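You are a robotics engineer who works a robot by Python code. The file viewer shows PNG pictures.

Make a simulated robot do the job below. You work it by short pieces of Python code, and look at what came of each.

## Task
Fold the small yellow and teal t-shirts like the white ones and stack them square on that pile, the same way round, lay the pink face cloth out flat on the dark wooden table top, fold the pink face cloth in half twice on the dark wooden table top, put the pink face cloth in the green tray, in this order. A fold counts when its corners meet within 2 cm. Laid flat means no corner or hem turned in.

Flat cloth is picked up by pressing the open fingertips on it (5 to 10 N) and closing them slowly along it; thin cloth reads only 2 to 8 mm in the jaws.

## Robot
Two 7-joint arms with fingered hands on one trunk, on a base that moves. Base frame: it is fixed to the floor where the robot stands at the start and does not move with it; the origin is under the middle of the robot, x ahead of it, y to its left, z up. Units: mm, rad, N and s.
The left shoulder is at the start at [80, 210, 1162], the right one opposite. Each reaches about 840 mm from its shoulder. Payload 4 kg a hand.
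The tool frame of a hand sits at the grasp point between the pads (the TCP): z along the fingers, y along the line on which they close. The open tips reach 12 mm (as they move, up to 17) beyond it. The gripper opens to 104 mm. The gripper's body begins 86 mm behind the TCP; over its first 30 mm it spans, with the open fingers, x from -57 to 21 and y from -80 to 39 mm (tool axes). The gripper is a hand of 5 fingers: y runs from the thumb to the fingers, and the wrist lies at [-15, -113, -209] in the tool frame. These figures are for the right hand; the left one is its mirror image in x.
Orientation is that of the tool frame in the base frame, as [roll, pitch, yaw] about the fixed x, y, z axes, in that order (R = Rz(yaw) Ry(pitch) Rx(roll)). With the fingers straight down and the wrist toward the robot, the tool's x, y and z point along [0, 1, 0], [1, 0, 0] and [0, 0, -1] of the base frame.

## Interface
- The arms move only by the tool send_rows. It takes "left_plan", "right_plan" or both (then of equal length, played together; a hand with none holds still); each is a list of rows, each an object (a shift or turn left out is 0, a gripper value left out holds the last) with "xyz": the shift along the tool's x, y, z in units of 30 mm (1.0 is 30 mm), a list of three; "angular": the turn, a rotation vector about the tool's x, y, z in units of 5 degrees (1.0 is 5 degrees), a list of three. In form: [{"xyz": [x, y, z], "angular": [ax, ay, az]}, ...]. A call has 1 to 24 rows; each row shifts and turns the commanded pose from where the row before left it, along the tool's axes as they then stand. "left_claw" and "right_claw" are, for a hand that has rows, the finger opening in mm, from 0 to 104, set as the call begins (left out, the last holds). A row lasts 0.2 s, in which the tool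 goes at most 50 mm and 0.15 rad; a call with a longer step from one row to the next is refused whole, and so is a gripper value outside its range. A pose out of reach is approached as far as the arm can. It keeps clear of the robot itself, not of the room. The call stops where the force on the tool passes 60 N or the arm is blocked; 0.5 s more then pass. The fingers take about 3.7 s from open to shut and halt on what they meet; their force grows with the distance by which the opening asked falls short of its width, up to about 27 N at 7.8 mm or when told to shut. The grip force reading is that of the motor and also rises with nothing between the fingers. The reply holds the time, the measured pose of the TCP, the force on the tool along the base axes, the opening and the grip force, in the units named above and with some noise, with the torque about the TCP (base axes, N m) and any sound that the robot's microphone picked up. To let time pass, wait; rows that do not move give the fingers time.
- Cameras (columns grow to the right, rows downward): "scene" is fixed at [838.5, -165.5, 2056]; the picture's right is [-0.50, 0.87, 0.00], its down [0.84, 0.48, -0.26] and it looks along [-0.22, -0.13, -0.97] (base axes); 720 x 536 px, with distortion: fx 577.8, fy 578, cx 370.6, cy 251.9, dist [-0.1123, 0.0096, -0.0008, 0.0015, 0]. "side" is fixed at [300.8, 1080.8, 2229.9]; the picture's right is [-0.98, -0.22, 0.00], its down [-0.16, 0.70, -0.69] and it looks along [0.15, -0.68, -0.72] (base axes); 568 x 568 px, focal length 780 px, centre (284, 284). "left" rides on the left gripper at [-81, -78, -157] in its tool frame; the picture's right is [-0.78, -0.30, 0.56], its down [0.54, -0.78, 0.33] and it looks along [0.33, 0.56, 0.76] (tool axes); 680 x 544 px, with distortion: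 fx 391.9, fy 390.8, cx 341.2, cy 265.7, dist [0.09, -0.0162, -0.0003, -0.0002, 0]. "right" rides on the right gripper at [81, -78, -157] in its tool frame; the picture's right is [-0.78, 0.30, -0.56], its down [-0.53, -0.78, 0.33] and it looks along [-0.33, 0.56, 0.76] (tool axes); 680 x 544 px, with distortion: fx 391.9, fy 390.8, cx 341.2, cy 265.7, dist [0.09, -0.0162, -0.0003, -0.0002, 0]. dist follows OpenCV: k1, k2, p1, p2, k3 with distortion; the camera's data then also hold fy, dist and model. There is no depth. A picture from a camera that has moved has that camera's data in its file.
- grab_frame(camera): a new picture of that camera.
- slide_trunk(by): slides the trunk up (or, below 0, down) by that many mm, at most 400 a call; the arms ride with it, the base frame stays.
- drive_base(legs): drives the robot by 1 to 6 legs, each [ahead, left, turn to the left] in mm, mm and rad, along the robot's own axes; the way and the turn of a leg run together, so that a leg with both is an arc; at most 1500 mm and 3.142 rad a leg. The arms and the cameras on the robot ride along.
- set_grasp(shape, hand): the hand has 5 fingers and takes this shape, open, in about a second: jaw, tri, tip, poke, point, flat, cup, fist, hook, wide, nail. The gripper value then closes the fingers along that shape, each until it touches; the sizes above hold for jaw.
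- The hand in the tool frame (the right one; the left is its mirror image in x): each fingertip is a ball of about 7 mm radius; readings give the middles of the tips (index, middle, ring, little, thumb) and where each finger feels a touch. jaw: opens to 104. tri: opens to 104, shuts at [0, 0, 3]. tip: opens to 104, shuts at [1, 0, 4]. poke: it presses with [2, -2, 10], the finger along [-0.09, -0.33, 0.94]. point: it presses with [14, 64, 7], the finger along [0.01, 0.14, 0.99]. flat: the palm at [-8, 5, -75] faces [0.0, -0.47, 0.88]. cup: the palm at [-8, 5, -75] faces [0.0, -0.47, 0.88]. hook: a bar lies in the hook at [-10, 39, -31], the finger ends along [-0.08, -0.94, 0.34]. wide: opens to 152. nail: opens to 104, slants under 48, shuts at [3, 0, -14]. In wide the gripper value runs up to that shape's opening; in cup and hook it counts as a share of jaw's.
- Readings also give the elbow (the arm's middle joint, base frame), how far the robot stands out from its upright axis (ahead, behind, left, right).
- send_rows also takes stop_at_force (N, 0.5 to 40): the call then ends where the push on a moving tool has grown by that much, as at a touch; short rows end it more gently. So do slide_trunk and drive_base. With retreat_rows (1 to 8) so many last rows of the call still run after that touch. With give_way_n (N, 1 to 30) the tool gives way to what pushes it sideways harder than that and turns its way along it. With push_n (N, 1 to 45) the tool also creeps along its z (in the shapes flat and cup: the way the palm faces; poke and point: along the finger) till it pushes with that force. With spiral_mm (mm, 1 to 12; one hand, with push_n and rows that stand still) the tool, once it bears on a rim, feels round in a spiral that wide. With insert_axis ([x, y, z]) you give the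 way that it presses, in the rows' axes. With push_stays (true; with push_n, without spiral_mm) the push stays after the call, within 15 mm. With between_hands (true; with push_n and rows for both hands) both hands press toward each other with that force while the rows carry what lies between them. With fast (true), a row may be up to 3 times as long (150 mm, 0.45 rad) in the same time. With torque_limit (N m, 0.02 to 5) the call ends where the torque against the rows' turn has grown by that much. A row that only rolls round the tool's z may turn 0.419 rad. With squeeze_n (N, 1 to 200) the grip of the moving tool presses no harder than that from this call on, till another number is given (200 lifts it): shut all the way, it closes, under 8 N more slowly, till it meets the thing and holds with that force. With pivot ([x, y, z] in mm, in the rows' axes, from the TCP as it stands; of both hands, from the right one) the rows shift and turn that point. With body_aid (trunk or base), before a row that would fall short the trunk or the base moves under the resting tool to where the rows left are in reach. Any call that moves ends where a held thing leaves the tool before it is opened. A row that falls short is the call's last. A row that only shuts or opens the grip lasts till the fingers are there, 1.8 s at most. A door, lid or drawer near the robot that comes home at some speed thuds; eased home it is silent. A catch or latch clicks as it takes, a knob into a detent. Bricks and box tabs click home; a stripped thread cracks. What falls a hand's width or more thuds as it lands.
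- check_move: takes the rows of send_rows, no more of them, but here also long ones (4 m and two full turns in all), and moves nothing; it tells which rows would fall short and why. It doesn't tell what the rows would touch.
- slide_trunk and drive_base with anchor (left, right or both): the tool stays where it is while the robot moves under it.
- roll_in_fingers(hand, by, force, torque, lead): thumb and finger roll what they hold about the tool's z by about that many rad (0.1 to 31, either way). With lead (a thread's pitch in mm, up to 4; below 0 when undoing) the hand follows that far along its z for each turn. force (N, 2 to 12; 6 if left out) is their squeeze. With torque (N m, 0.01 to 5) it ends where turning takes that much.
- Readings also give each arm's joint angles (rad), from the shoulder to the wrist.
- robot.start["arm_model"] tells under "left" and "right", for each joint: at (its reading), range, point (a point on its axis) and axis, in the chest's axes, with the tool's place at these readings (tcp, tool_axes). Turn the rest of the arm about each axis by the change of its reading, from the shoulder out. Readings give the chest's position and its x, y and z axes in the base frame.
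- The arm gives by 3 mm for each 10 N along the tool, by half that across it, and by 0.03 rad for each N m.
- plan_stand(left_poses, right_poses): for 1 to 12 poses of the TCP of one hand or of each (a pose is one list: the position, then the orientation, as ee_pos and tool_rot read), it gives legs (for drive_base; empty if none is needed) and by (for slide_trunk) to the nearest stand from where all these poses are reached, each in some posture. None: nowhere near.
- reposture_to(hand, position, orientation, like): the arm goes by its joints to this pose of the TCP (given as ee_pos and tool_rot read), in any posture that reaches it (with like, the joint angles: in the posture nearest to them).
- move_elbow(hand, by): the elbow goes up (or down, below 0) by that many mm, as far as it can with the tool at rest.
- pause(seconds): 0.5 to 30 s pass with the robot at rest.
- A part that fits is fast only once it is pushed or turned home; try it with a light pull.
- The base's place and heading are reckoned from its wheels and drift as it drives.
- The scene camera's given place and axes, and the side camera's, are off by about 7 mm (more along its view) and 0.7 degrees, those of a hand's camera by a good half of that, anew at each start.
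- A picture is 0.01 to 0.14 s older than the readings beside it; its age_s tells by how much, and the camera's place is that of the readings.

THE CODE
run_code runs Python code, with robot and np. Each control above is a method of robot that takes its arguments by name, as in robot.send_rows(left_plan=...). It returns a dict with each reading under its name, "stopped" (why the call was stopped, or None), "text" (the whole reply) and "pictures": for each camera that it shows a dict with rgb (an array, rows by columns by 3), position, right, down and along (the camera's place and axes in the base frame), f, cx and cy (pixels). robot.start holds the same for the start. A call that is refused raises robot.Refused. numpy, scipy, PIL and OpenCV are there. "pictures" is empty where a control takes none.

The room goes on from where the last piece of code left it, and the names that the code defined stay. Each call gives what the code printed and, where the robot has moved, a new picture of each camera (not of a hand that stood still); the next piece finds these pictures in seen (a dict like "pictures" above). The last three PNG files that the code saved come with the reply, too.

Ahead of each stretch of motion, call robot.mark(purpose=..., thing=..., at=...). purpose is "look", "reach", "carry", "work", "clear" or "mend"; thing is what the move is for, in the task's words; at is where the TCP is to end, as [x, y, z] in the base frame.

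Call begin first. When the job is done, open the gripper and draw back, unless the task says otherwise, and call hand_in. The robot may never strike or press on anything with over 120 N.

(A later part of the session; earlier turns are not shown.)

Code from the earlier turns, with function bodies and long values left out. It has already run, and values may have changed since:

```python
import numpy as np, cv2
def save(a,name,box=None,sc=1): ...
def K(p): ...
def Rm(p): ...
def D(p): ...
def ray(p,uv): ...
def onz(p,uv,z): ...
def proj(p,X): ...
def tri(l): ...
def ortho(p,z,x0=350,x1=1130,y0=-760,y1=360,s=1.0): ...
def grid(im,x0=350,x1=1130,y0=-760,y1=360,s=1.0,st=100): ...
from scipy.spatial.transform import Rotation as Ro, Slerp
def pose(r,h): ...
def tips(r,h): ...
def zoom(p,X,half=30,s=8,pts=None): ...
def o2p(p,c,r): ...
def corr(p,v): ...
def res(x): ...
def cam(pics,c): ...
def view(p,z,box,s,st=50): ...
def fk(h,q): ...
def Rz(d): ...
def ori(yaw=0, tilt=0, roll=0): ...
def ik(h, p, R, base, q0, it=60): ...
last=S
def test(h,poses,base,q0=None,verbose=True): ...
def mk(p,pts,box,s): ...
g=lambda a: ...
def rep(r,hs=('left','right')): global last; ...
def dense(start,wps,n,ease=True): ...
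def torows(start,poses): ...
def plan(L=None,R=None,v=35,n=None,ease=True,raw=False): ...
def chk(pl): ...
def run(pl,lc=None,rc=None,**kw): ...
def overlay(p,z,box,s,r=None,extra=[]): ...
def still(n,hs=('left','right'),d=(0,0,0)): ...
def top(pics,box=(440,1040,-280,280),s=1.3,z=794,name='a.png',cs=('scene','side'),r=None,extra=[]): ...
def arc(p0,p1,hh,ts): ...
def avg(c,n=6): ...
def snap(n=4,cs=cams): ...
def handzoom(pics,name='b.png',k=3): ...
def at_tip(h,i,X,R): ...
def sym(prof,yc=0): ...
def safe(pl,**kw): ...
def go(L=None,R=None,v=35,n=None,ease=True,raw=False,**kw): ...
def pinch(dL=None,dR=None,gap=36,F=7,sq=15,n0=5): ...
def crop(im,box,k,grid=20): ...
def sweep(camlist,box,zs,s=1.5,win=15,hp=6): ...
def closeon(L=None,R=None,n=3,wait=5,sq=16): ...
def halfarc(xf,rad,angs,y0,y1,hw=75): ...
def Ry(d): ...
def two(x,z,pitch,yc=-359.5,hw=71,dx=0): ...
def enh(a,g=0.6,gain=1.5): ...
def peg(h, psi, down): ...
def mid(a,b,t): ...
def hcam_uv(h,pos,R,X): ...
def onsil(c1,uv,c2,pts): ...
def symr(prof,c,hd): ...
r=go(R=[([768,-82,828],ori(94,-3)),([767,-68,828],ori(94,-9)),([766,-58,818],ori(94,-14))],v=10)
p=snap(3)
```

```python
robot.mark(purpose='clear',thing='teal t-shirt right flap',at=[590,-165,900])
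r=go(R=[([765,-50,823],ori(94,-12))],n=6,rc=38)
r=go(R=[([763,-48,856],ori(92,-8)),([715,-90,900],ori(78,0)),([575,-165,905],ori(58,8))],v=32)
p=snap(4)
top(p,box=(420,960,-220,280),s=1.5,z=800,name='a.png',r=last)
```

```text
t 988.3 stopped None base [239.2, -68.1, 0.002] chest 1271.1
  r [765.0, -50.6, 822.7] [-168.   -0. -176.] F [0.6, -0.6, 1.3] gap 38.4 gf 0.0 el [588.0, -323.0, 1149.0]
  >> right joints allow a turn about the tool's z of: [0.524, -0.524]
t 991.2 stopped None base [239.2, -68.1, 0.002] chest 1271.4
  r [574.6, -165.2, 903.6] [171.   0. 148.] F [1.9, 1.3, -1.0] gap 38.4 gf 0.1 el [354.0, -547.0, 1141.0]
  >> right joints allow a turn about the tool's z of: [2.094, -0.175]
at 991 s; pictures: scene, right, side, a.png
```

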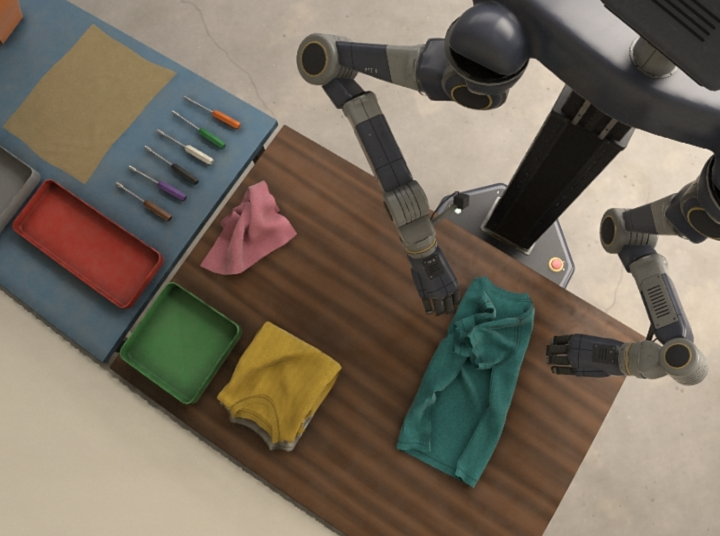

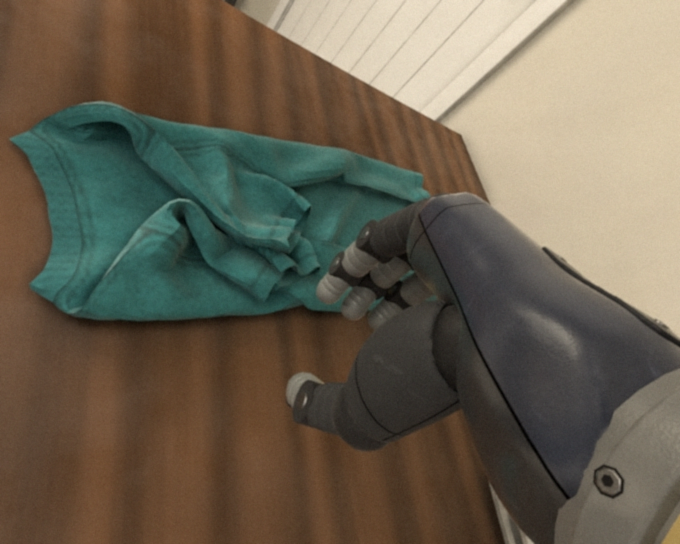

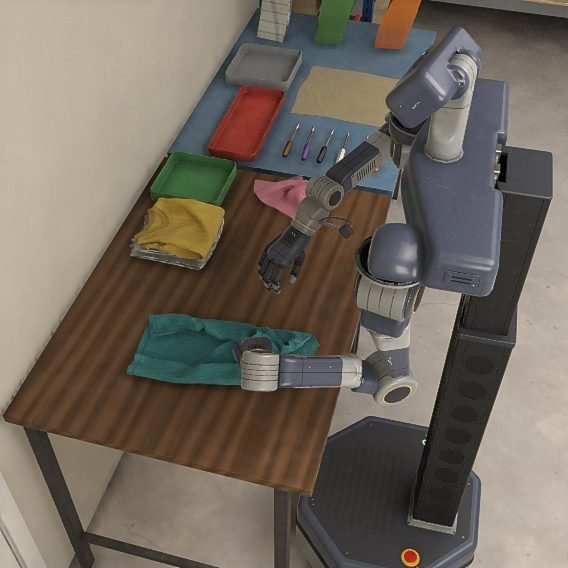

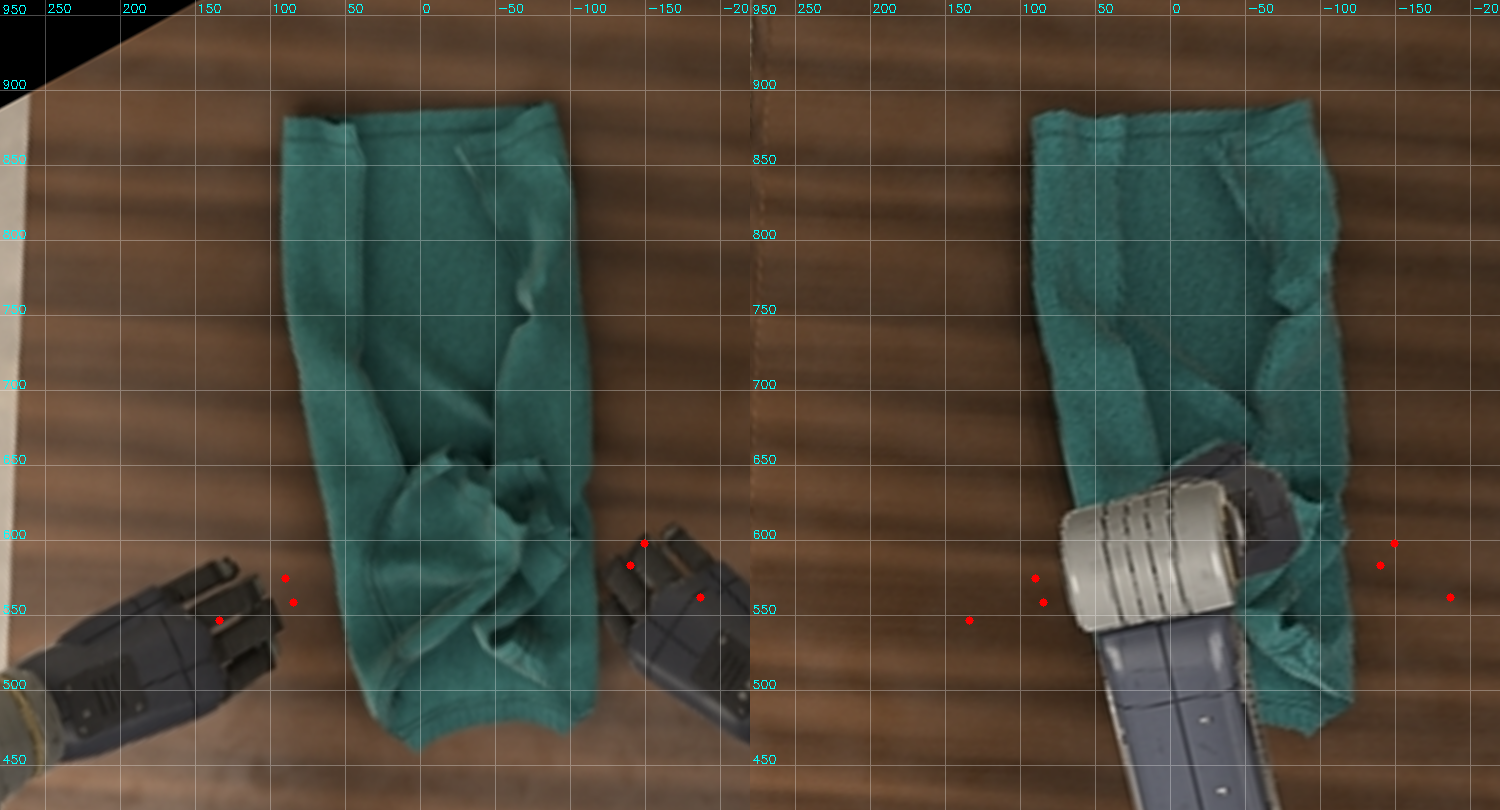

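```python
save(enh(np.hstack([overlay(cam(p,c),800,(440,600,-150,70),3.2,None,[]) for c in ('left','right')]),0.85,1.2),'a.png')
save(enh(np.hstack([overlay(cam(p,c),800,(440,600,-150,70),3.2,None,[]) for c in ('scene','side')]),0.85,1.2),'b.png')
print(last['left_joints'] if 'left_joints' in last else [k for k in last])
```

```text
['stopped', 'text', 'time_s', 'left_ee_pos', 'left_tool_rot', 'left_contact_force', 'left_ft_torque', 'left_finger_gap', 'left_finger_force', 'left_shape', 'left_fingertips', 'left_joint angles', 'left_elbow', 'right_ee_pos', 'right_tool_rot', 'right_contact_force', 'right_ft_torque', 'right_finger_gap', 'right_finger_force', 'right_shape', 'right_fingertips', 'right_joint angles', 'right_elbow', "right joints allow a turn about the tool's z of", 'trunk travel left (down, up)', 'robot x, y, heading', 'stands out', 'chest position', 'chest axes', 'pictures']
at 991 s; pictures: a.png, b.png
```

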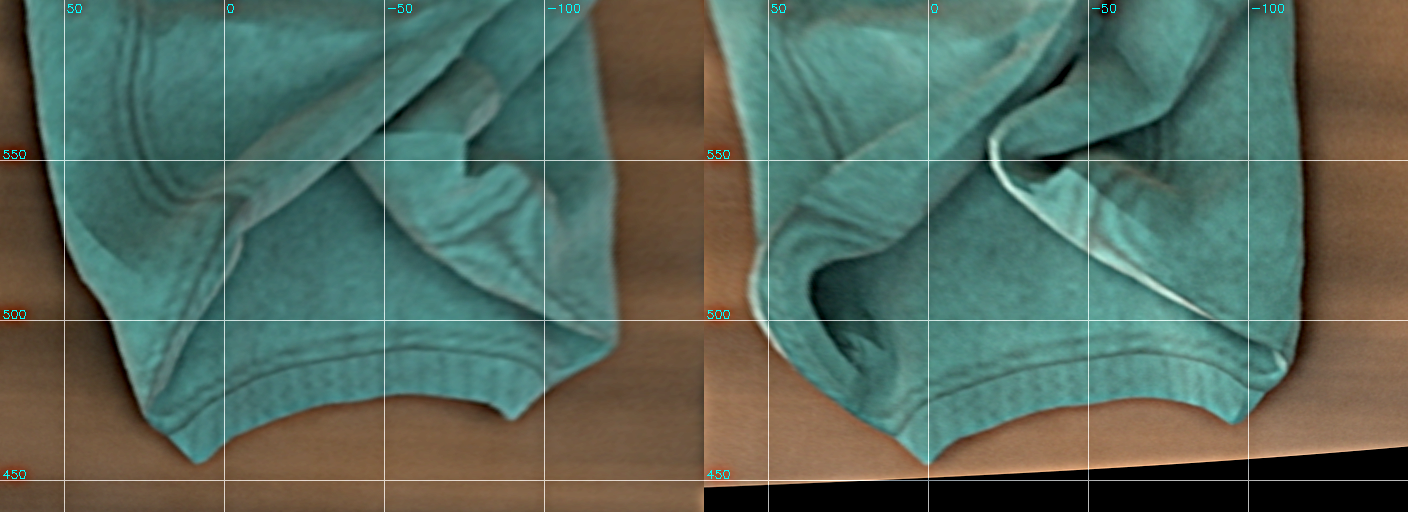

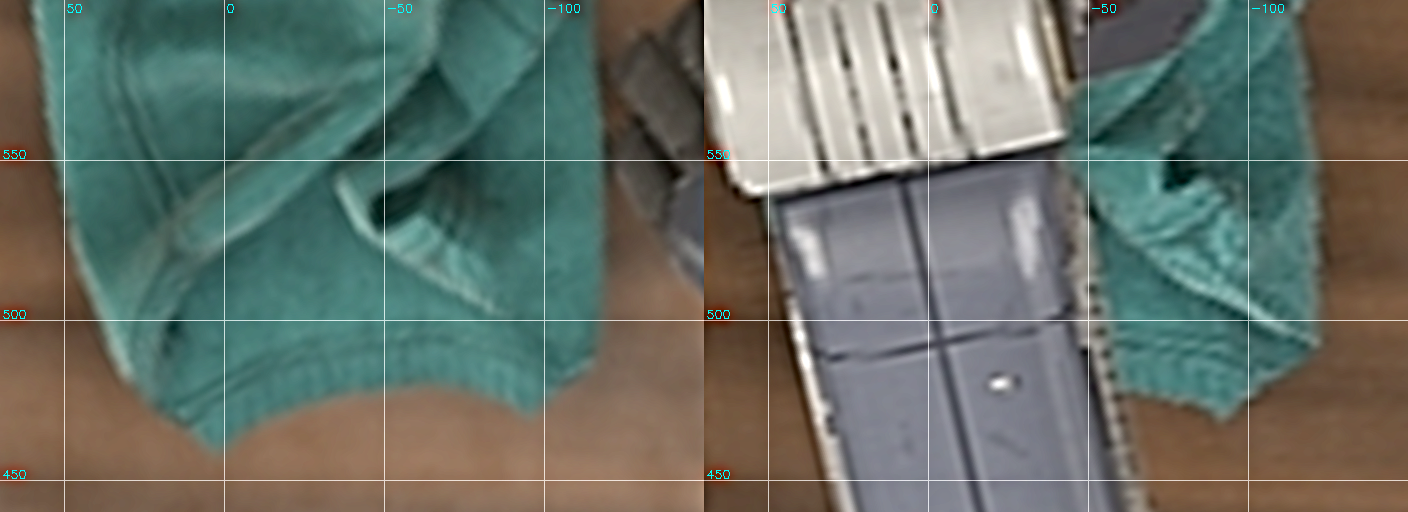

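```python
robot.mark(purpose='reach',thing='teal t-shirt shoulders',at=[495,26,811])
r=robot.drive_base(legs=[[-42,18,0]]); rep(r,['left','right'])
L=[([498,50,870],ori(-48,10)),([494,28,838],ori(-42,10))]
R=[([508,-122,865],ori(48,10)),([504,-111,836],ori(46,10))]
r=go(L,R,v=25,lc=40,rc=38)
print(tips(r,'left').round(),tips(r,'right').round())
p=snap(3)
save(enh(np.hstack([overlay(cam(p,c),800,(440,600,-150,70),3.2,None,[tips(r,'left')[4],tips(r,'right')[4],tips(r,'left')[0],tips(r,'right')[0]]) for c in ('left','right')]),0.85,1.2),'a.png')
```

```text
t 992.7 stopped None base [190.3, -50.5, 0.001] chest 1271.4
  l [512.3, 127.9, 915.6] [172.  -0.  20.] F [-0.3, -0.2, -0.7] gap 35.7 gf 0.1 el [251.0, 119.0, 974.0]
  r [531.2, -147.2, 904.6] [172.   0. 148.] F [0.1, 1.8, 0.4] gap 38.4 gf 0.0 el [312.0, -529.0, 1142.0]
t 995.0 stopped None base [190.5, -50.6, 0.001] chest 1271.6
  l [494.3, 27.4, 837.5] [170.  -0.  48.] F [-0.8, 0.3, -0.1] gap 39.0 gf 0.0 el [193.0, -74.0, 1100.0]
  r [505.1, -111.5, 835.9] [170.  -0. 136.] F [0.2, 0.9, -0.6] gap 38.4 gf 0.2 el [250.0, -478.0, 1065.0]
  >> left joints allow a turn about the tool's z of: [0.175, -0.349] | right joints allow a turn about the tool's z of: [0.0, -0.873]
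[[511.   5. 838.]
 [522.  17. 838.]
 [533.  29. 842.]
 [542.  41. 854.]
 [474.  46. 830.]] [[ 519.  -89.  837.]
 [ 531. -101.  836.]
 [ 543. -111.  840.]
 [ 553. -124.  853.]
 [ 488. -130.  828.]]
at 995 s; pictures: scene, right, left, side, a.png
```

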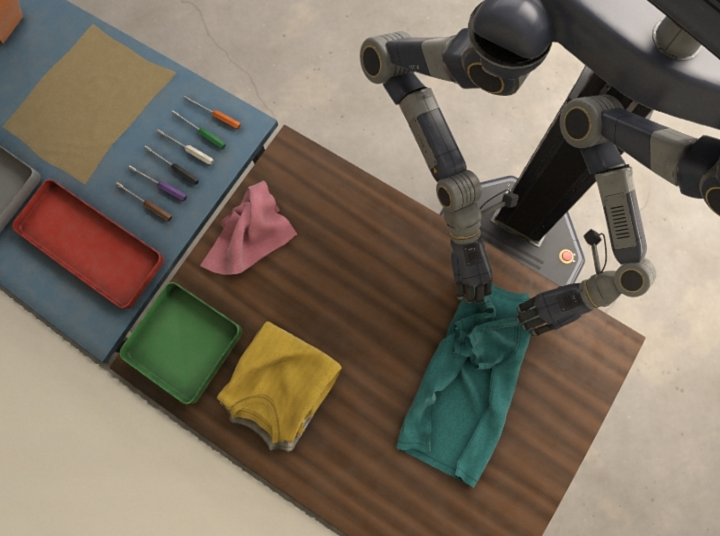

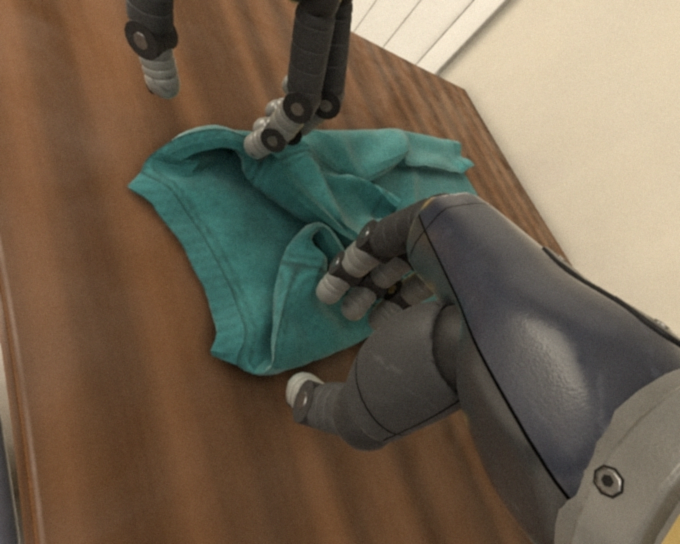

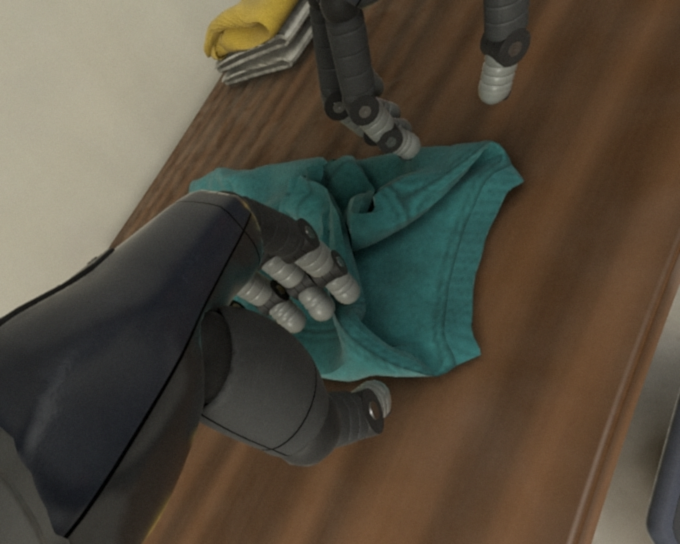

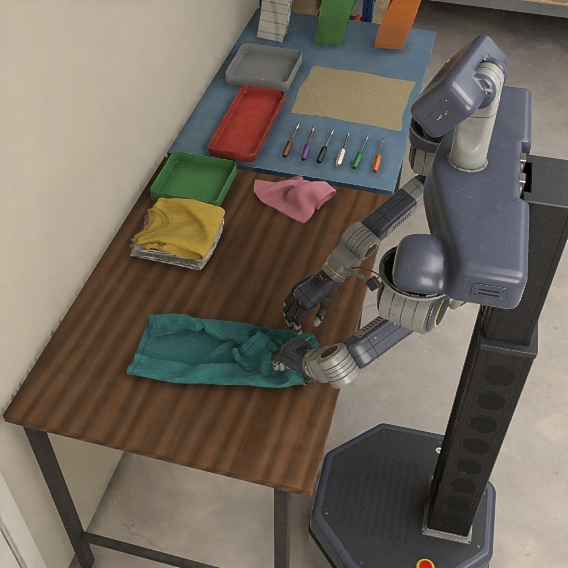

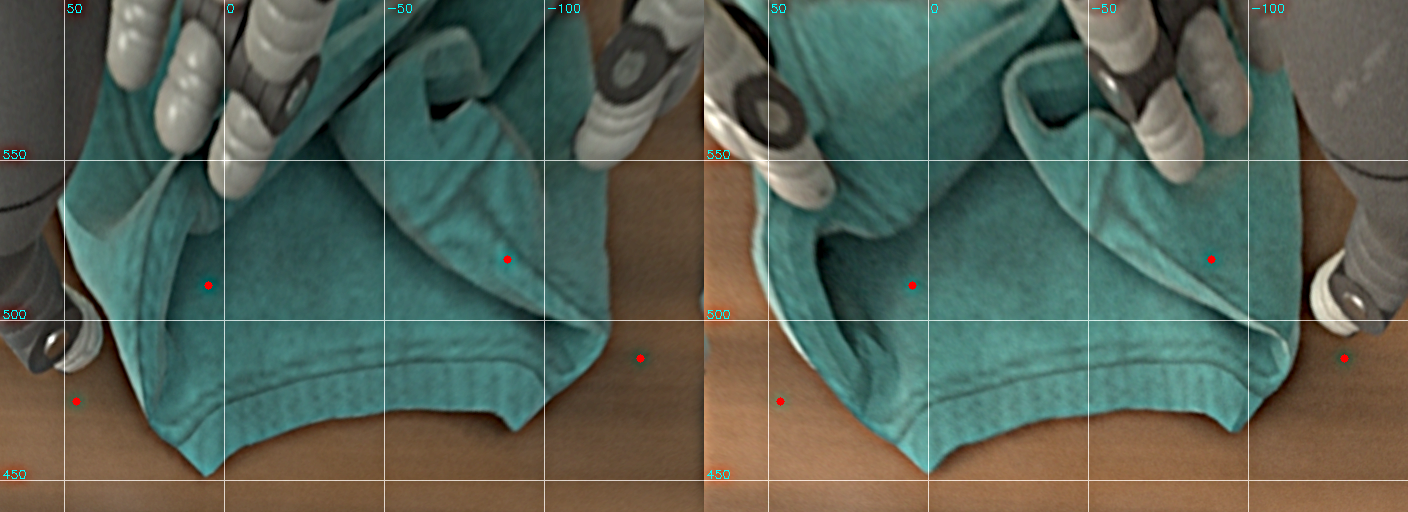

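```python
HT=np.array([884.,4.]); TH=5.9
def uv2(u,v,z):
    c,s=np.cos(np.radians(TH)),np.sin(np.radians(TH))
    return np.array([HT[0]-u*c-v*s,HT[1]-u*s+v*c,z])
def half2(uf,rad,angs,v0=-6,v1=-2,hw=68):
    L=[];R=[]
    for a in angs:
        t=a/180; u=uf+rad*np.cos(np.radians(a)); z=805+rad*np.sin(np.radians(a)); vc=v0+(v1-v0)*(1-np.cos(np.radians(a)))/2
        yw=44-14*t; tl=10-16*t
        L.append((uv2(u,vc+hw,z),ori(3-yw,tl))); R.append((uv2(u,vc-hw,z),ori(3+yw,tl)))
    return L,R
L,R=half2(207,173,[15,30,50,70,90,110,130,150,166])
L=[([492,26,810],ori(-42,10))]+L+[(uv2(22,66,823),ori(-27,-9))]
R=[([504,-110,810],ori(46,10))]+R+[(uv2(22,-70,823),ori(33,-9))]
print([x[0].round() for x in L[1:]]); print([x[0].round() for x in R[1:]])
c=robot.check_move(**plan(L,R,raw=True)); print(c['text'][:900])
print(last['left_joint angles'],last['right_joint angles'])
```

```text
[array([505.,  27., 850.]), array([523.,  29., 892.]), array([561.,  34., 938.]), array([613.,  40., 968.]), array([672.,  46., 978.]), array([730.,  53., 968.]), array([782.,  59., 938.]), array([820.,  64., 892.]), array([838.,  66., 847.]), array([855.,  67., 823.])]
[array([ 519., -108.,  850.]), array([ 537., -106.,  892.]), array([ 575., -102.,  938.]), array([627., -96., 968.]), array([685., -89., 978.]), array([744., -82., 968.]), array([796., -76., 938.]), array([834., -72., 892.]), array([852., -70., 847.]), array([869., -68., 823.])]
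left hand would fall short: row 6, 7, 8, 9, 10, 11 (row 6: joint 1 at its end (1 is at the shoulder); short by 47.0 mm and 0.035 rad; another posture of the arm reaches the last pose; with body_aid the robot looks for a place from which the rows are in reach)
left fingertips at the last pose, as now bent (base frame): [[876.0, 50.0, 815.0], [883.0, 65.0, 815.0], [892.0, 79.0, 819.0], [901.0, 91.0, 830.0], [830.0, 80.0, 825.0]]
right fingertips at the last pose, as now bent (base frame): [[887.0, -49.0, 814.0], [896.0, -63.0, 814.0], [906.0, -76.0, 817.0], [917.0, -88.0, 830.0], [847.0, -82.0, 824.0]]
[1.274, -0.906, -0.531, 2.059, 0.421, -1.316, -1.772] [1.634, 0.757, -2.552, 2.014, 0.173, -0.559, 0.307]
at 995 s; pictures: scene, side
```

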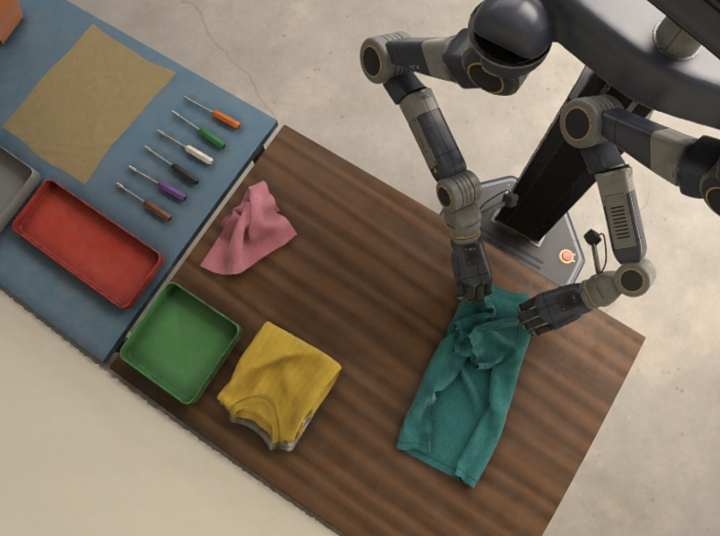

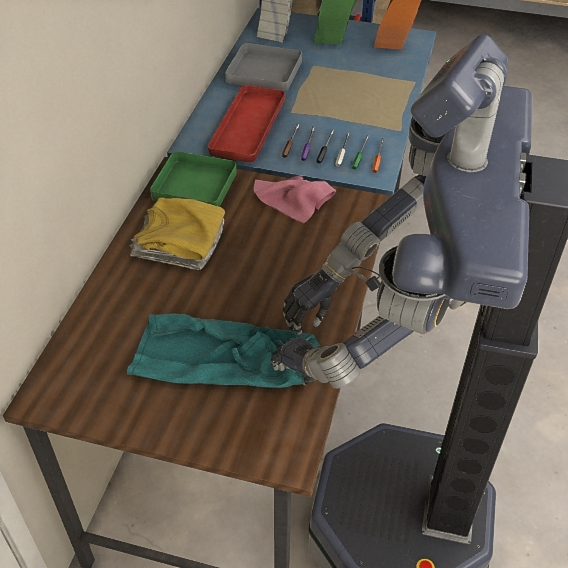

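```python
am=robot.start['arm_model']
print({k:(type(v)) for k,v in am['left'].items()} if isinstance(am['left'],dict) else am['left'])
print(am['left'])
print(last['chest position'],last['chest axes'])
```

```text
{'at': <class 'list'>, 'range': <class 'list'>, 'point': <class 'list'>, 'axis': <class 'list'>, 'slides': <class 'list'>, 'tcp': <class 'list'>, 'tool_axes': <class 'list'>}
{'at': [-1.03899, 0.88645, 0.3447, 1.86052, -0.77423, -2.01114, 0.15149], 'range': [[-1.8675, 1.8675], [-1.15192, 2.16421], [-2.56563, 2.56563], [0.03491, 2.56563], [-2.86234, 2.86234], [-2.00713, 2.00713], [-3.00197, 3.00197]], 'point': [[77.8, 212.3, 69.8], [77.9, 212.2, -0.2], [113.4, 152.0, -56.9], [184.3, 18.3, -203.8], [217.0, 20.1, -111.4], [309.7, -7.4, 68.2], [352.0, -7.6, 12.5]], 'axis': [[-0.0018, 0.0019, 1.0], [-0.8619, -0.507, -0.0006], [-0.394, 0.6691, 0.6302], [-0.7034, -0.6608, 0.2618], [-0.4544, 0.1348, -0.8806], [-0.1208, -0.9887, -0.0891], [-0.6047, 0.0021, 0.7965]], 'slides': [False, False, False, False, False, False, False], 'tcp': [423.9, -22.9, -140.5], 'tool_axes': [[0.0006, 1.0, -0.0022], [1.0, -0.0006, 0.0036], [0.0036, -0.0022, -1.0]]}
[196.2, -52.3, 1271.6] [[1.0, 0.0001, -0.0009], [-0.0001, 1.0, 0.001], [0.0009, -0.001, 1.0]]
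at 995 s; pictures: none, as the robot has not moved
```

```python
from scipy.optimize import least_squares
def fk(h,q,r=None):
    r=r or last; m=robot.start['arm_model'][h]
    Rr=np.eye(3); t=np.zeros(3); pts=[]
    for i in range(7):
        pt=np.array(m['point'][i]); ax=np.array(m['axis'][i]); pts.append(Rr@pt+t)
        Ri=Ro.from_rotvec(ax*(q[i]-m['at'][i])).as_matrix()
        t=t+Rr@(pt-Ri@pt); Rr=Rr@Ri
    C=np.array(r['chest axes']).T; c0=np.array(r['chest position'])
    return c0+C@(Rr@np.array(m['tcp'])+t), C@Rr@np.array(m['tool_axes']).T, [c0+C@x for x in pts]
q=last['left_joint angles']; P,Rm,pts=fk('left',q); print(P.round(),pose(last,'left')[0],np.round(pts))
def iks(h,P,Rm,n=60,seed=0):
    m=robot.start['arm_model'][h]; lo,hi=np.array(m['range']).T; rs=np.random.RandomState(seed); out=[]
    for k in range(n):
        def f(q):
            p,R_,_=fk(h,q); return np.r_[(p-P)/100,Ro.from_matrix(R_@Rm.T).as_rotvec()]
        s=least_squares(f,lo+(hi-lo)*(0.1+0.8*rs.rand(7)),bounds=(lo+.02,hi-.02),max_nfev=60)
        if s.cost<1e-6: out.append((s.x,fk(h,s.x)[2][3],np.min(np.minimum(s.x-lo,hi-s.x))))
    return out
S=iks('left',*pose(last,'left'),n=50)
for q,e,mg in sorted(S,key=lambda s:s[1][1]): print(q.round(2),e.round(),round(mg,2))
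```

```text
[493.  28. 838.] [494.3  27.4 837.5] [[ 2.740e+02  1.600e+02  1.342e+03]
 [ 2.740e+02  1.600e+02  1.272e+03]
 [ 2.530e+02  9.200e+01  1.216e+03]
 [ 1.920e+02 -7.300e+01  1.100e+03]
 [ 2.550e+02  1.000e+00  1.088e+03]
 [ 3.920e+02  1.380e+02  1.024e+03]
 [ 4.310e+02  1.040e+02  9.770e+02]]
[ 1.09 -0.82 -0.52  2.06 -2.68  1.24  1.53] [ 159.  -41. 1080.] 0.19
[ 0.72 -0.69 -0.42  2.06  0.53 -1.1  -1.34] [ 115.   30. 1052.] 0.46
[ 0.28 -0.6  -0.24  2.06 -2.58  0.96  2.08] [  95.  113. 1035.] 0.28
[ 0.27 -0.6  -0.23  2.06  0.56 -0.96 -1.06] [  95.  115. 1035.] 0.51
[ 0.24 -0.6  -0.22  2.06  0.56 -0.95 -1.04] [  94.  119. 1034.] 0.51
[ 0.2  -0.59 -0.2   2.06  0.56 -0.93 -1.01] [  94.  128. 1033.] 0.51
[ 0.18 -0.59 -0.19  2.06  0.56 -0.93 -1.  ] [  94.  131. 1033.] 0.51
[ 0.08 -0.58 -0.14  2.06 -2.59  0.9   2.2 ] [  94.  148. 1031.] 0.28
[ 0.07 -0.58 -0.13  2.06  0.56 -0.9  -0.94] [  94.  150. 1031.] 0.51
[-0.01 -0.57 -0.09  2.06 -2.59  0.87  2.25] [  95.  164. 1030.] 0.27
[-0.04 -0.57 -0.08  2.06  0.55 -0.87 -0.87] [  95.  168. 1030.] 0.51
[-0.11 -0.57 -0.04  2.06 -2.6   0.85  2.31] [  97.  180. 1030.] 0.27
[-0.13 -0.57 -0.03  2.06  0.54 -0.84 -0.82] [  97.  184. 1029.] 0.51
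[-0.26 -0.57  0.03  2.06 -2.61  0.8   2.4 ] [ 101.  204. 1029.] 0.25
[-0.27 -0.57  0.04  2.06 -2.61  0.8   2.41] [ 102.  207. 1030.] 0.25
[-0.3  -0.57  0.06  2.06  0.52 -0.79 -0.71] [ 103.  211. 1030.] 0.51
[-0.3  -0.57  0.06  2.06  0.52 -0.79 -0.71] [ 103.  211. 1030.] 0.51
[-0.34 -0.57  0.08  2.06  0.52 -0.78 -0.68] [ 105.  218. 1030.] 0.51
[-0.44 -0.58  0.13  2.06  0.5  -0.75 -0.61] [ 110.  235. 1031.] 0.51
[-0.47 -0.58  0.14  2.06  0.5  -0.75 -0.59] [ 112.  239. 1031.] 0.51
[-0.48 -0.58  0.15  2.06  0.49 -0.74 -0.58] [ 113.  241. 1031.] 0.51
[-0.56 -0.59  0.19  2.06  0.48 -0.72 -0.52] [ 118.  254. 1033.] 0.51
[-0.59 -0.59  0.2   2.06  0.47 -0.72 -0.51] [ 119.  258. 1033.] 0.51
[-0.6  -0.59  0.21  2.06  0.47 -0.71 -0.5 ] [ 120.  260. 1033.] 0.51
[-0.68 -0.6   0.25  2.06  0.45 -0.69 -0.43] [ 126.  273. 1035.] 0.51
[-0.81 -0.63  0.31  2.06  0.41 -0.66 -0.32] [ 139.  294. 1039.] 0.51
[-0.82 -0.63  0.31  2.06  0.4  -0.66 -0.31] [ 139.  295. 1039.] 0.51
[-0.99 -0.66  0.38  2.06  0.33 -0.62 -0.14] [ 159.  322. 1046.] 0.49
[-1.19 -0.72  0.45  2.06  0.22 -0.58  0.1 ] [ 188.  352. 1058.] 0.43
[-1.24 -0.74  0.47  2.06  0.18 -0.57  0.17] [ 196.  360. 1061.] 0.42
[-1.65 -0.9   0.54  2.06 -0.15 -0.57  0.81] [ 284.  406. 1099.] 0.22
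[-1.83 -0.99  0.54  2.06  2.84  0.61 -2.03] [ 332.  414. 1122.] 0.02
[-1.84 -1.    0.54  2.06 -0.31 -0.61  1.13] [ 334.  414. 1123.] 0.03
at 995 s; pictures: none, as the robot has not moved
```

```python
robot.mark(purpose='reach',thing='teal t-shirt left shoulder',at=[494,27,837])
r=robot.move_elbow(hand='left',by=-80); rep(r,['left']); print(r['left_joint angles'])
c=robot.check_move(**plan(L,R,raw=True)); print(c['text'][:500])
```

```text
t 995.5 stopped None base [190.5, -50.6, 0.001] chest 1271.6
  l [494.4, 27.5, 837.6] [170.  -0.  48.] F [-1.0, 0.3, -0.3] gap 39.0 gf 0.0 el [193.0, -74.0, 1100.0]
  >> left hand out of reach, approached as far as the arm can: row 1
[1.274, -0.904, -0.531, 2.059, 0.421, -1.316, -1.772]
left hand would fall short: row 6, 7, 8, 9, 10, 11 (row 6: joint 1 at its end (1 is at the shoulder); short by 48.0 mm and 0.035 rad; another posture of the arm reaches the last pose; with body_aid the robot looks for a place from which the rows are in reach)
left fingertips at the last pose, as now bent (base frame): [[875.0, 50.0, 814.0], [883.0, 65.0, 814.0], [892.0, 78.0, 818.0], [901.0, 91.0, 830.0], [830.0, 80.0, 824.0]]
right fingertips at the last pose, as now bent (base frame): [[887.0,
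at 996 s; pictures: scene, side
```

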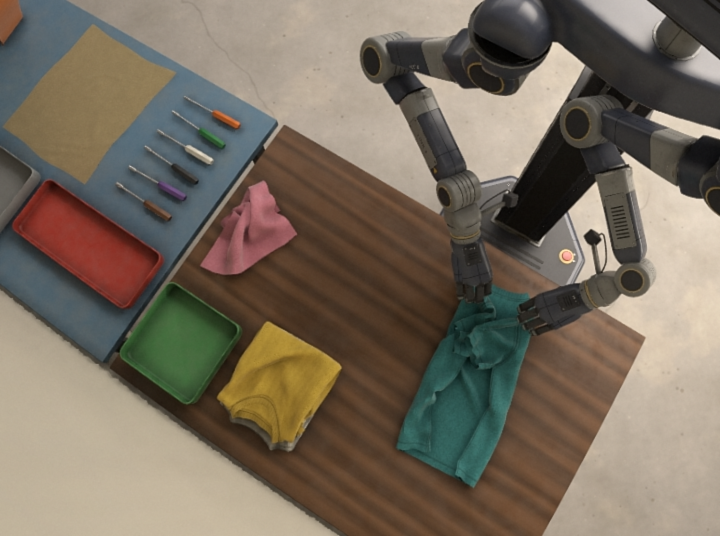

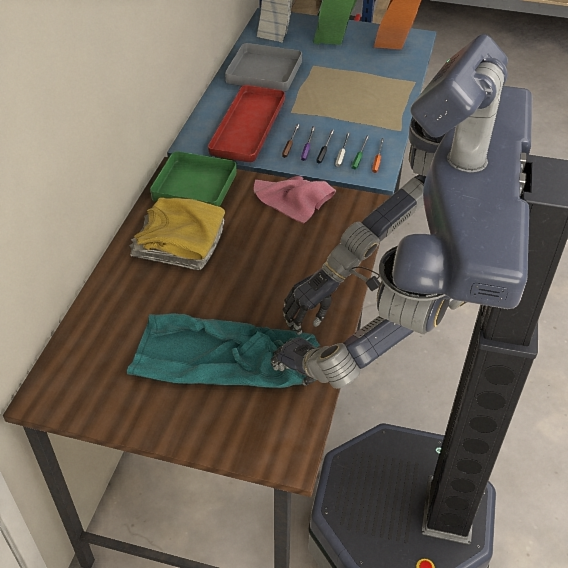

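```python
for k in (3,4):
    S=iks('left',L[k][0],L[k][1],n=30)
    print(L[k][0].round())
    for q,e,mg in sorted(S,key=lambda s:s[1][1]):
        if q[5]<0: print('  ',q.round(2),e.round(),round(mg,2))
```

```text
[561.  34. 938.]
   [ 1.31 -0.56 -1.15  2.2   0.1  -1.5  -0.98] [ 214.    3. 1023.] 0.37
   [ 1.   -0.32 -1.    2.2   0.21 -1.45 -0.71] [204.  82. 990.] 0.37
   [ 0.32 -0.17 -0.45  2.2   0.29 -1.4  -0.5 ] [208. 147. 979.] 0.37
   [ 0.28 -0.16 -0.41  2.2   0.29 -1.4  -0.49] [208. 149. 978.] 0.37
   [ 0.04 -0.15 -0.2   2.2   0.31 -1.39 -0.45] [210. 161. 978.] 0.37
   [-0.23 -0.15  0.05  2.2   0.32 -1.38 -0.41] [212. 173. 978.] 0.37
   [-0.29 -0.15  0.1   2.2   0.32 -1.37 -0.41] [212. 176. 978.] 0.37
   [-0.37 -0.15  0.18  2.2   0.33 -1.37 -0.39] [213. 180. 978.] 0.37
   [-0.56 -0.16  0.35  2.2   0.34 -1.36 -0.36] [215. 189. 978.] 0.37
   [-0.76 -0.17  0.53  2.2   0.35 -1.35 -0.33] [218. 200. 979.] 0.37
   [-1.39 -0.34  1.03  2.2   0.4  -1.27 -0.12] [238. 263. 992.] 0.36
   [-1.59 -0.49  1.13  2.2   0.44 -1.2   0.05] [ 259.  308. 1010.] 0.28
   [-1.71 -0.62  1.15  2.2   0.45 -1.13  0.19] [ 281.  341. 1031.] 0.16
[613.  40. 968.]
   [ 1.84 -0.42 -1.78  2.09  0.07 -1.64 -0.76] [287.  40. 996.] 0.03
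   [-1.29  0.4   1.34  2.09  0.08 -1.64 -0.73] [287.  47. 993.] 0.37
   [-1.16  0.27  1.14  2.09  0.16 -1.62 -0.6 ] [287.  85. 981.] 0.38
   [-1.12  0.25  1.09  2.09  0.18 -1.62 -0.58] [287.  92. 979.] 0.39
   [-0.31  0.13  0.18  2.09  0.29 -1.57 -0.4 ] [292. 150. 972.] 0.43
   [-0.27  0.13  0.14  2.09  0.3  -1.57 -0.39] [293. 152. 972.] 0.43
   [-0.22  0.13  0.08  2.09  0.3  -1.57 -0.39] [293. 154. 972.] 0.44
   [ 0.13  0.14 -0.29  2.09  0.33 -1.56 -0.34] [295. 168. 972.] 0.45
   [ 0.14  0.14 -0.3   2.09  0.33 -1.56 -0.34] [295. 169. 972.] 0.45
   [ 0.17  0.14 -0.33  2.09  0.33 -1.55 -0.34] [295. 170. 972.] 0.45
   [ 0.63  0.19 -0.84  2.09  0.38 -1.52 -0.26] [300. 197. 974.] 0.48
   [ 0.65  1.88 -2.28  2.09  0.4  -0.5   1.65] [ 489.  343. 1374.] 0.29
at 996 s; pictures: none, as the robot has not moved
```

```python
r=go([([492,24,811],ori(-42,10))],[([504,-110,811],ori(46,10))],v=12)
r=pinch(5,5,gap=38,F=6,sq=20,n0=4)
print(r['left_fingertips'],r['right_fingertips'])
```

```text
t 996.6 stopped None base [190.5, -50.6, 0.001] chest 1272.3
  l [491.9, 24.0, 810.8] [170.   0.  48.] F [-0.5, 0.3, 0.5] gap 39.0 gf 0.1 el [195.0, -70.0, 1094.0]
  r [504.4, -109.6, 811.1] [170.   0. 136.] F [0.1, 0.5, 0.6] gap 38.4 gf 0.1 el [285.0, -487.0, 1074.0]
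  >> left joints allow a turn about the tool's z of: [0.175, -0.524] | right joints allow a turn about the tool's z of: [0.0, -0.873]
t 997.9 stopped None base [190.5, -50.7, 0.001] chest 1272.4
  l [492.0, 23.7, 806.7] [170.   0.  48.] F [-0.2, 0.7, 5.9] gap 39.3 gf 0.1 el [195.0, -68.0, 1092.0]
  r [504.4, -108.8, 806.6] [170.   0. 136.] F [-0.6, -1.2, 7.4] gap 38.7 gf 0.1 el [286.0, -485.0, 1072.0]
  >> left_mean force: [-0.5, 0.39, 2.46] | left_touch: [-, -, -, -, [-4.1, -31.5, 11.9]] | right_mean force: [-0.25, 0.53, 3.75] | right_touch: [-, -, -, -, [3.0, -30.2, 12.3]] | left joints allow a turn about the tool's z of: [0.175, -0.524] | right joints allow a turn about the tool's z of: [0.0, -5.236]
t 1001.8 stopped None base [190.4, -50.6, 0.001] chest 1272.3
  l [496.1, 19.9, 805.0] [170.   0.  48.] F [-1.5, 2.5, 5.1] gap 0.0 gf 20.4 el [195.0, -68.0, 1092.0]
  r [508.1, -104.5, 805.4] [170.   0. 136.] F [0.0, -0.3, 6.5] gap 0.0 gf 19.6 el [288.1, -481.0, 1068.0]
  >> left_mean force: [-1.59, 2.35, 5.29] | left_touch: [-, -, -, -, [-3.5, -15.3, 12.9]] | right_mean force: [-0.56, 0.4, 5.43] | left joints allow a turn about the tool's z of: [0.175, -0.524] | right joints allow a turn about the tool's z of: [0.0, -0.873]
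left tips y [3.2, 5.1, -0.3, 1.9, -9.8]
right tips y [6.4, 2.2, -0.8, 2.0, -9.3]
[[-7.0, 3.2, 4.2], [11.2, 5.1, 4.6], [28.2, -0.3, 1.4], [42.2, 1.9, -12.5], [1.3, -9.8, 4.0]] [[8.8, 6.4, 4.5], [-10.8, 2.2, 5.2], [-27.7, -0.8, 0.3], [-42.4, 2.0, -11.8], [0.8, -9.3, 4.0]]
at 1002 s; pictures: scene, right, left, side
```

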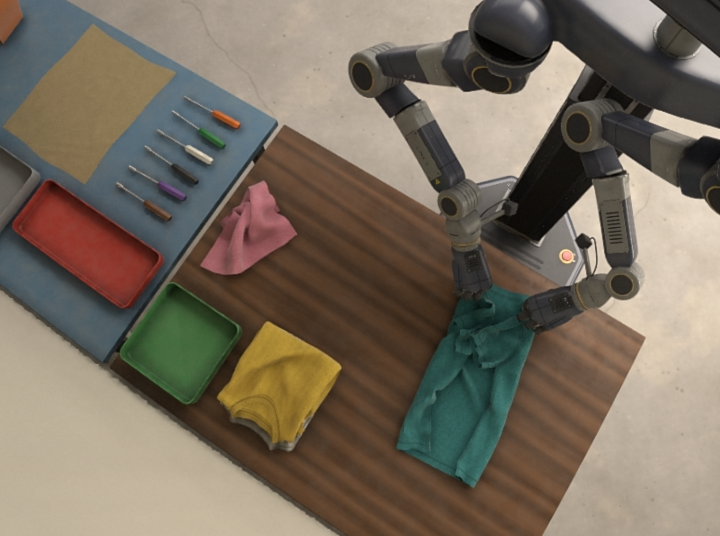

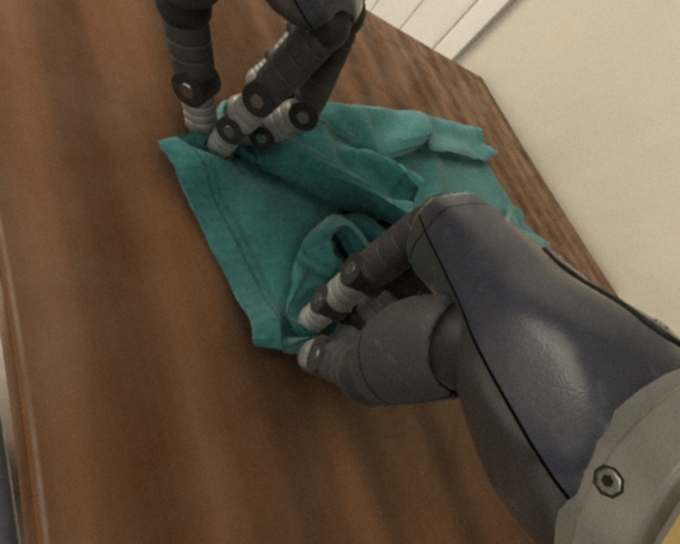

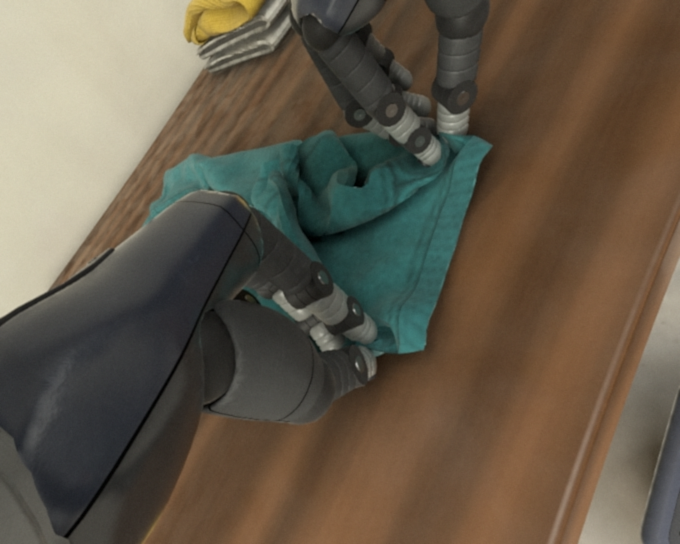

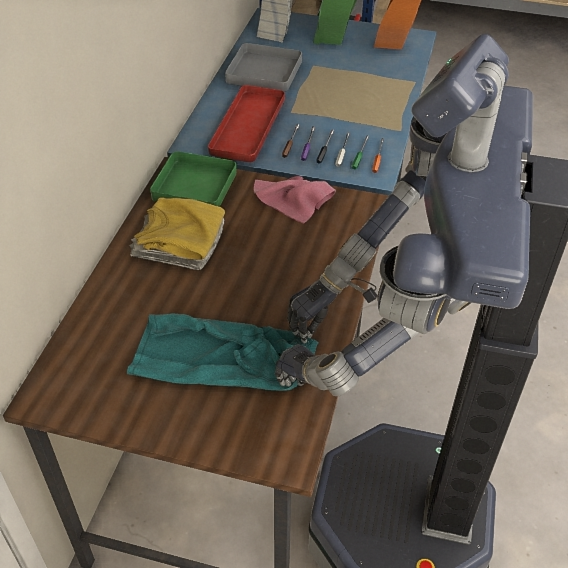

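```python
robot.mark(purpose='work',thing='teal t-shirt half fold',at=[561,34,938])
L,R=half2(207,173,[15,30,50],hw=67)
r=go(L,R,v=22)
print(r['left_fingertips'][4],r['right_fingertips'][4],r['left_joint angles'])
L,R=half2(207,173,[70,90,110,130,150,166],hw=67)
L+=[(uv2(22,65,823),ori(-27,-9))]; R+=[(uv2(22,-69,823),ori(33,-9))]
c=robot.check_move(**plan(L,R,raw=True)); print(c['text'][:300])
```

```text
t 1004.5 stopped None base [190.5, -50.6, 0.001] chest 1271.0
  l [561.4, 31.8, 934.7] [174.  -0.  52.] F [-0.6, 0.7, -1.9] gap 0.0 gf 19.8 el [238.0, -66.0, 1075.0]
  r [575.6, -101.8, 934.4] [175.  -0. 133.] F [0.5, 0.8, 0.0] gap 0.0 gf 19.8 el [387.0, -485.0, 1105.0]
  >> left joints allow a turn about the tool's z of: [0.524, -0.524] | right joints allow a turn about the tool's z of: [1.396, -3.84]
[1.3, -9.8, 4.0] [0.8, -9.3, 4.0] [1.487, -0.829, -1.127, 2.201, -0.021, -1.503, -1.286]
every row is in reach
left fingertips at the last pose, as now bent (base frame): [[854.0, 60.0, 818.0], [864.0, 76.0, 818.0], [868.0, 93.0, 822.0], [878.0, 103.0, 834.0], [846.0, 73.0, 820.0]]
right fingertips at the last pose, as now bent (base frame): [[869.0, -56.0, 817.0], [877.0, -75.0, 818.0]
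at 1005 s; pictures: scene, right, left, side
```

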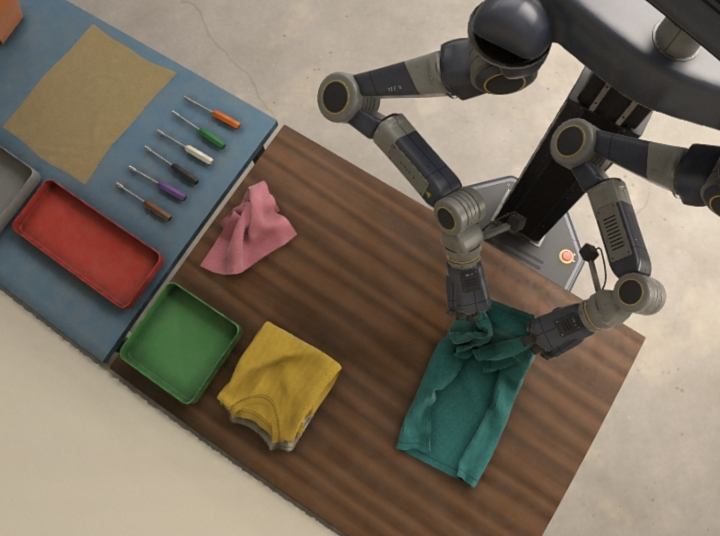

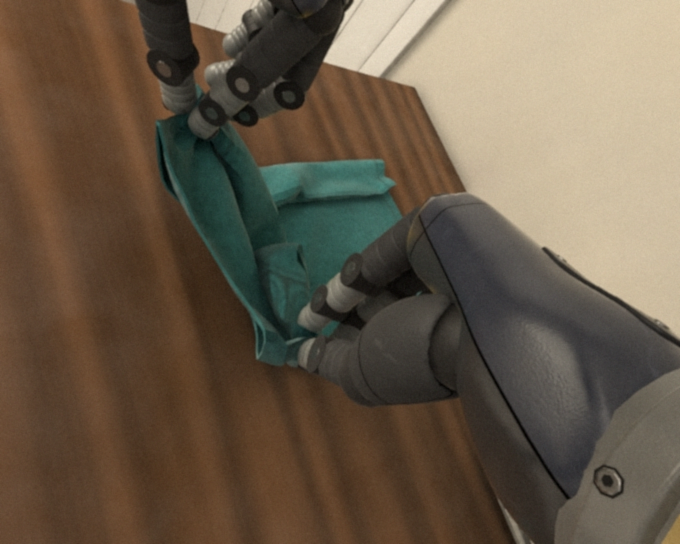

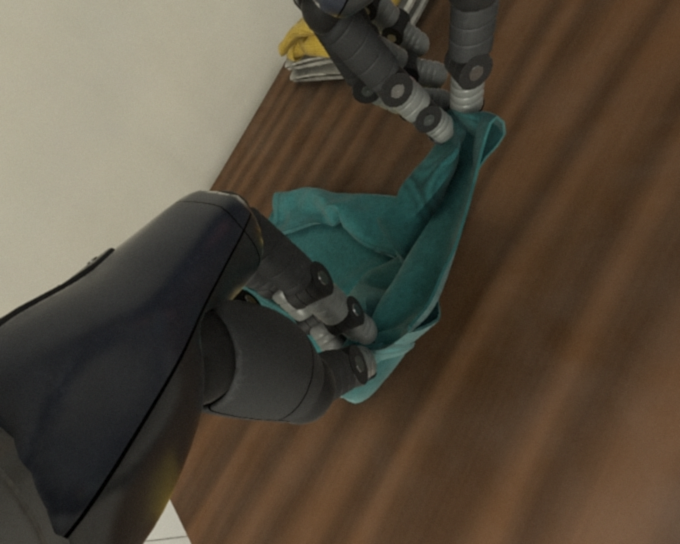

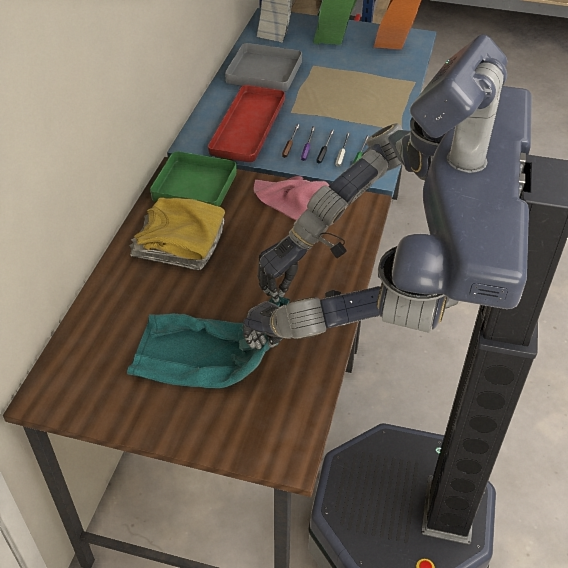

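```python
robot.mark(purpose='work',thing='teal t-shirt half fold',at=[855,66,823])
L,R=half2(207,172,[70,90,110,130],hw=67)
r=go(L,R,v=24)
print(r['left_fingertips'][4],r['right_fingertips'][4],r['left_joint angles'])
p=snap(2,('scene','side'))
top(p,box=(560,960,-220,220),s=1.7,z=800,name='a.png',r=last)
```

```text
t 1009.3 stopped None base [190.5, -50.6, 0.001] chest 1270.4
  l [782.3, 59.4, 936.3] [-179.    0.   59.] F [0.0, -0.6, -0.9] gap 0.0 gf 19.7 el [445.0, 259.0, 1044.0]
  r [795.8, -73.8, 936.3] [-178.    0.  127.] F [1.2, 2.4, 0.5] gap 0.0 gf 20.3 el [524.0, -383.0, 1155.0]
  >> left joints allow a turn about the tool's z of: [1.571, -2.443] | right joints allow a turn about the tool's z of: [2.094, -1.222]
[1.3, -9.8, 4.0] [0.8, -9.3, 4.0] [0.456, 0.757, -0.867, 1.384, 0.637, -1.255, -0.089]
Traceback (most recent call last):
  File "code327", line 6, in <module>
    top(p,box=(560,960,-220,220),s=1.7,z=800,name='a.png',r=last)
    ~~~^^^^^^^^^^^^^^^^^^^^^^^^^^^^^^^^^^^^^^^^^^^^^^^^^^^^^^^^^^
  File "code15", line 4, in top
    save(np.hstack([overlay(cam(pics,c),z,box,s,r,extra) for c in cs]),name)
                            ~~~^^^^^^^^
  File "code5", line 36, in cam
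    def cam(pics,c): return corr(pics[c],CV[c])
                            ~~~~^^^^^^^^^^^^^^^
  File "code5", line 22, in corr
    q=dict(p); R=Rm(p); q['position']=np.array(p['position'])+R.T@v[:3]; R2=Ro.from_rotvec(v[3:]).as_matrix()@R
                 ~~^^^
TypeError: 'numpy.ndarray' object is not callable
at 1009 s; pictures: scene, right, left, side
```

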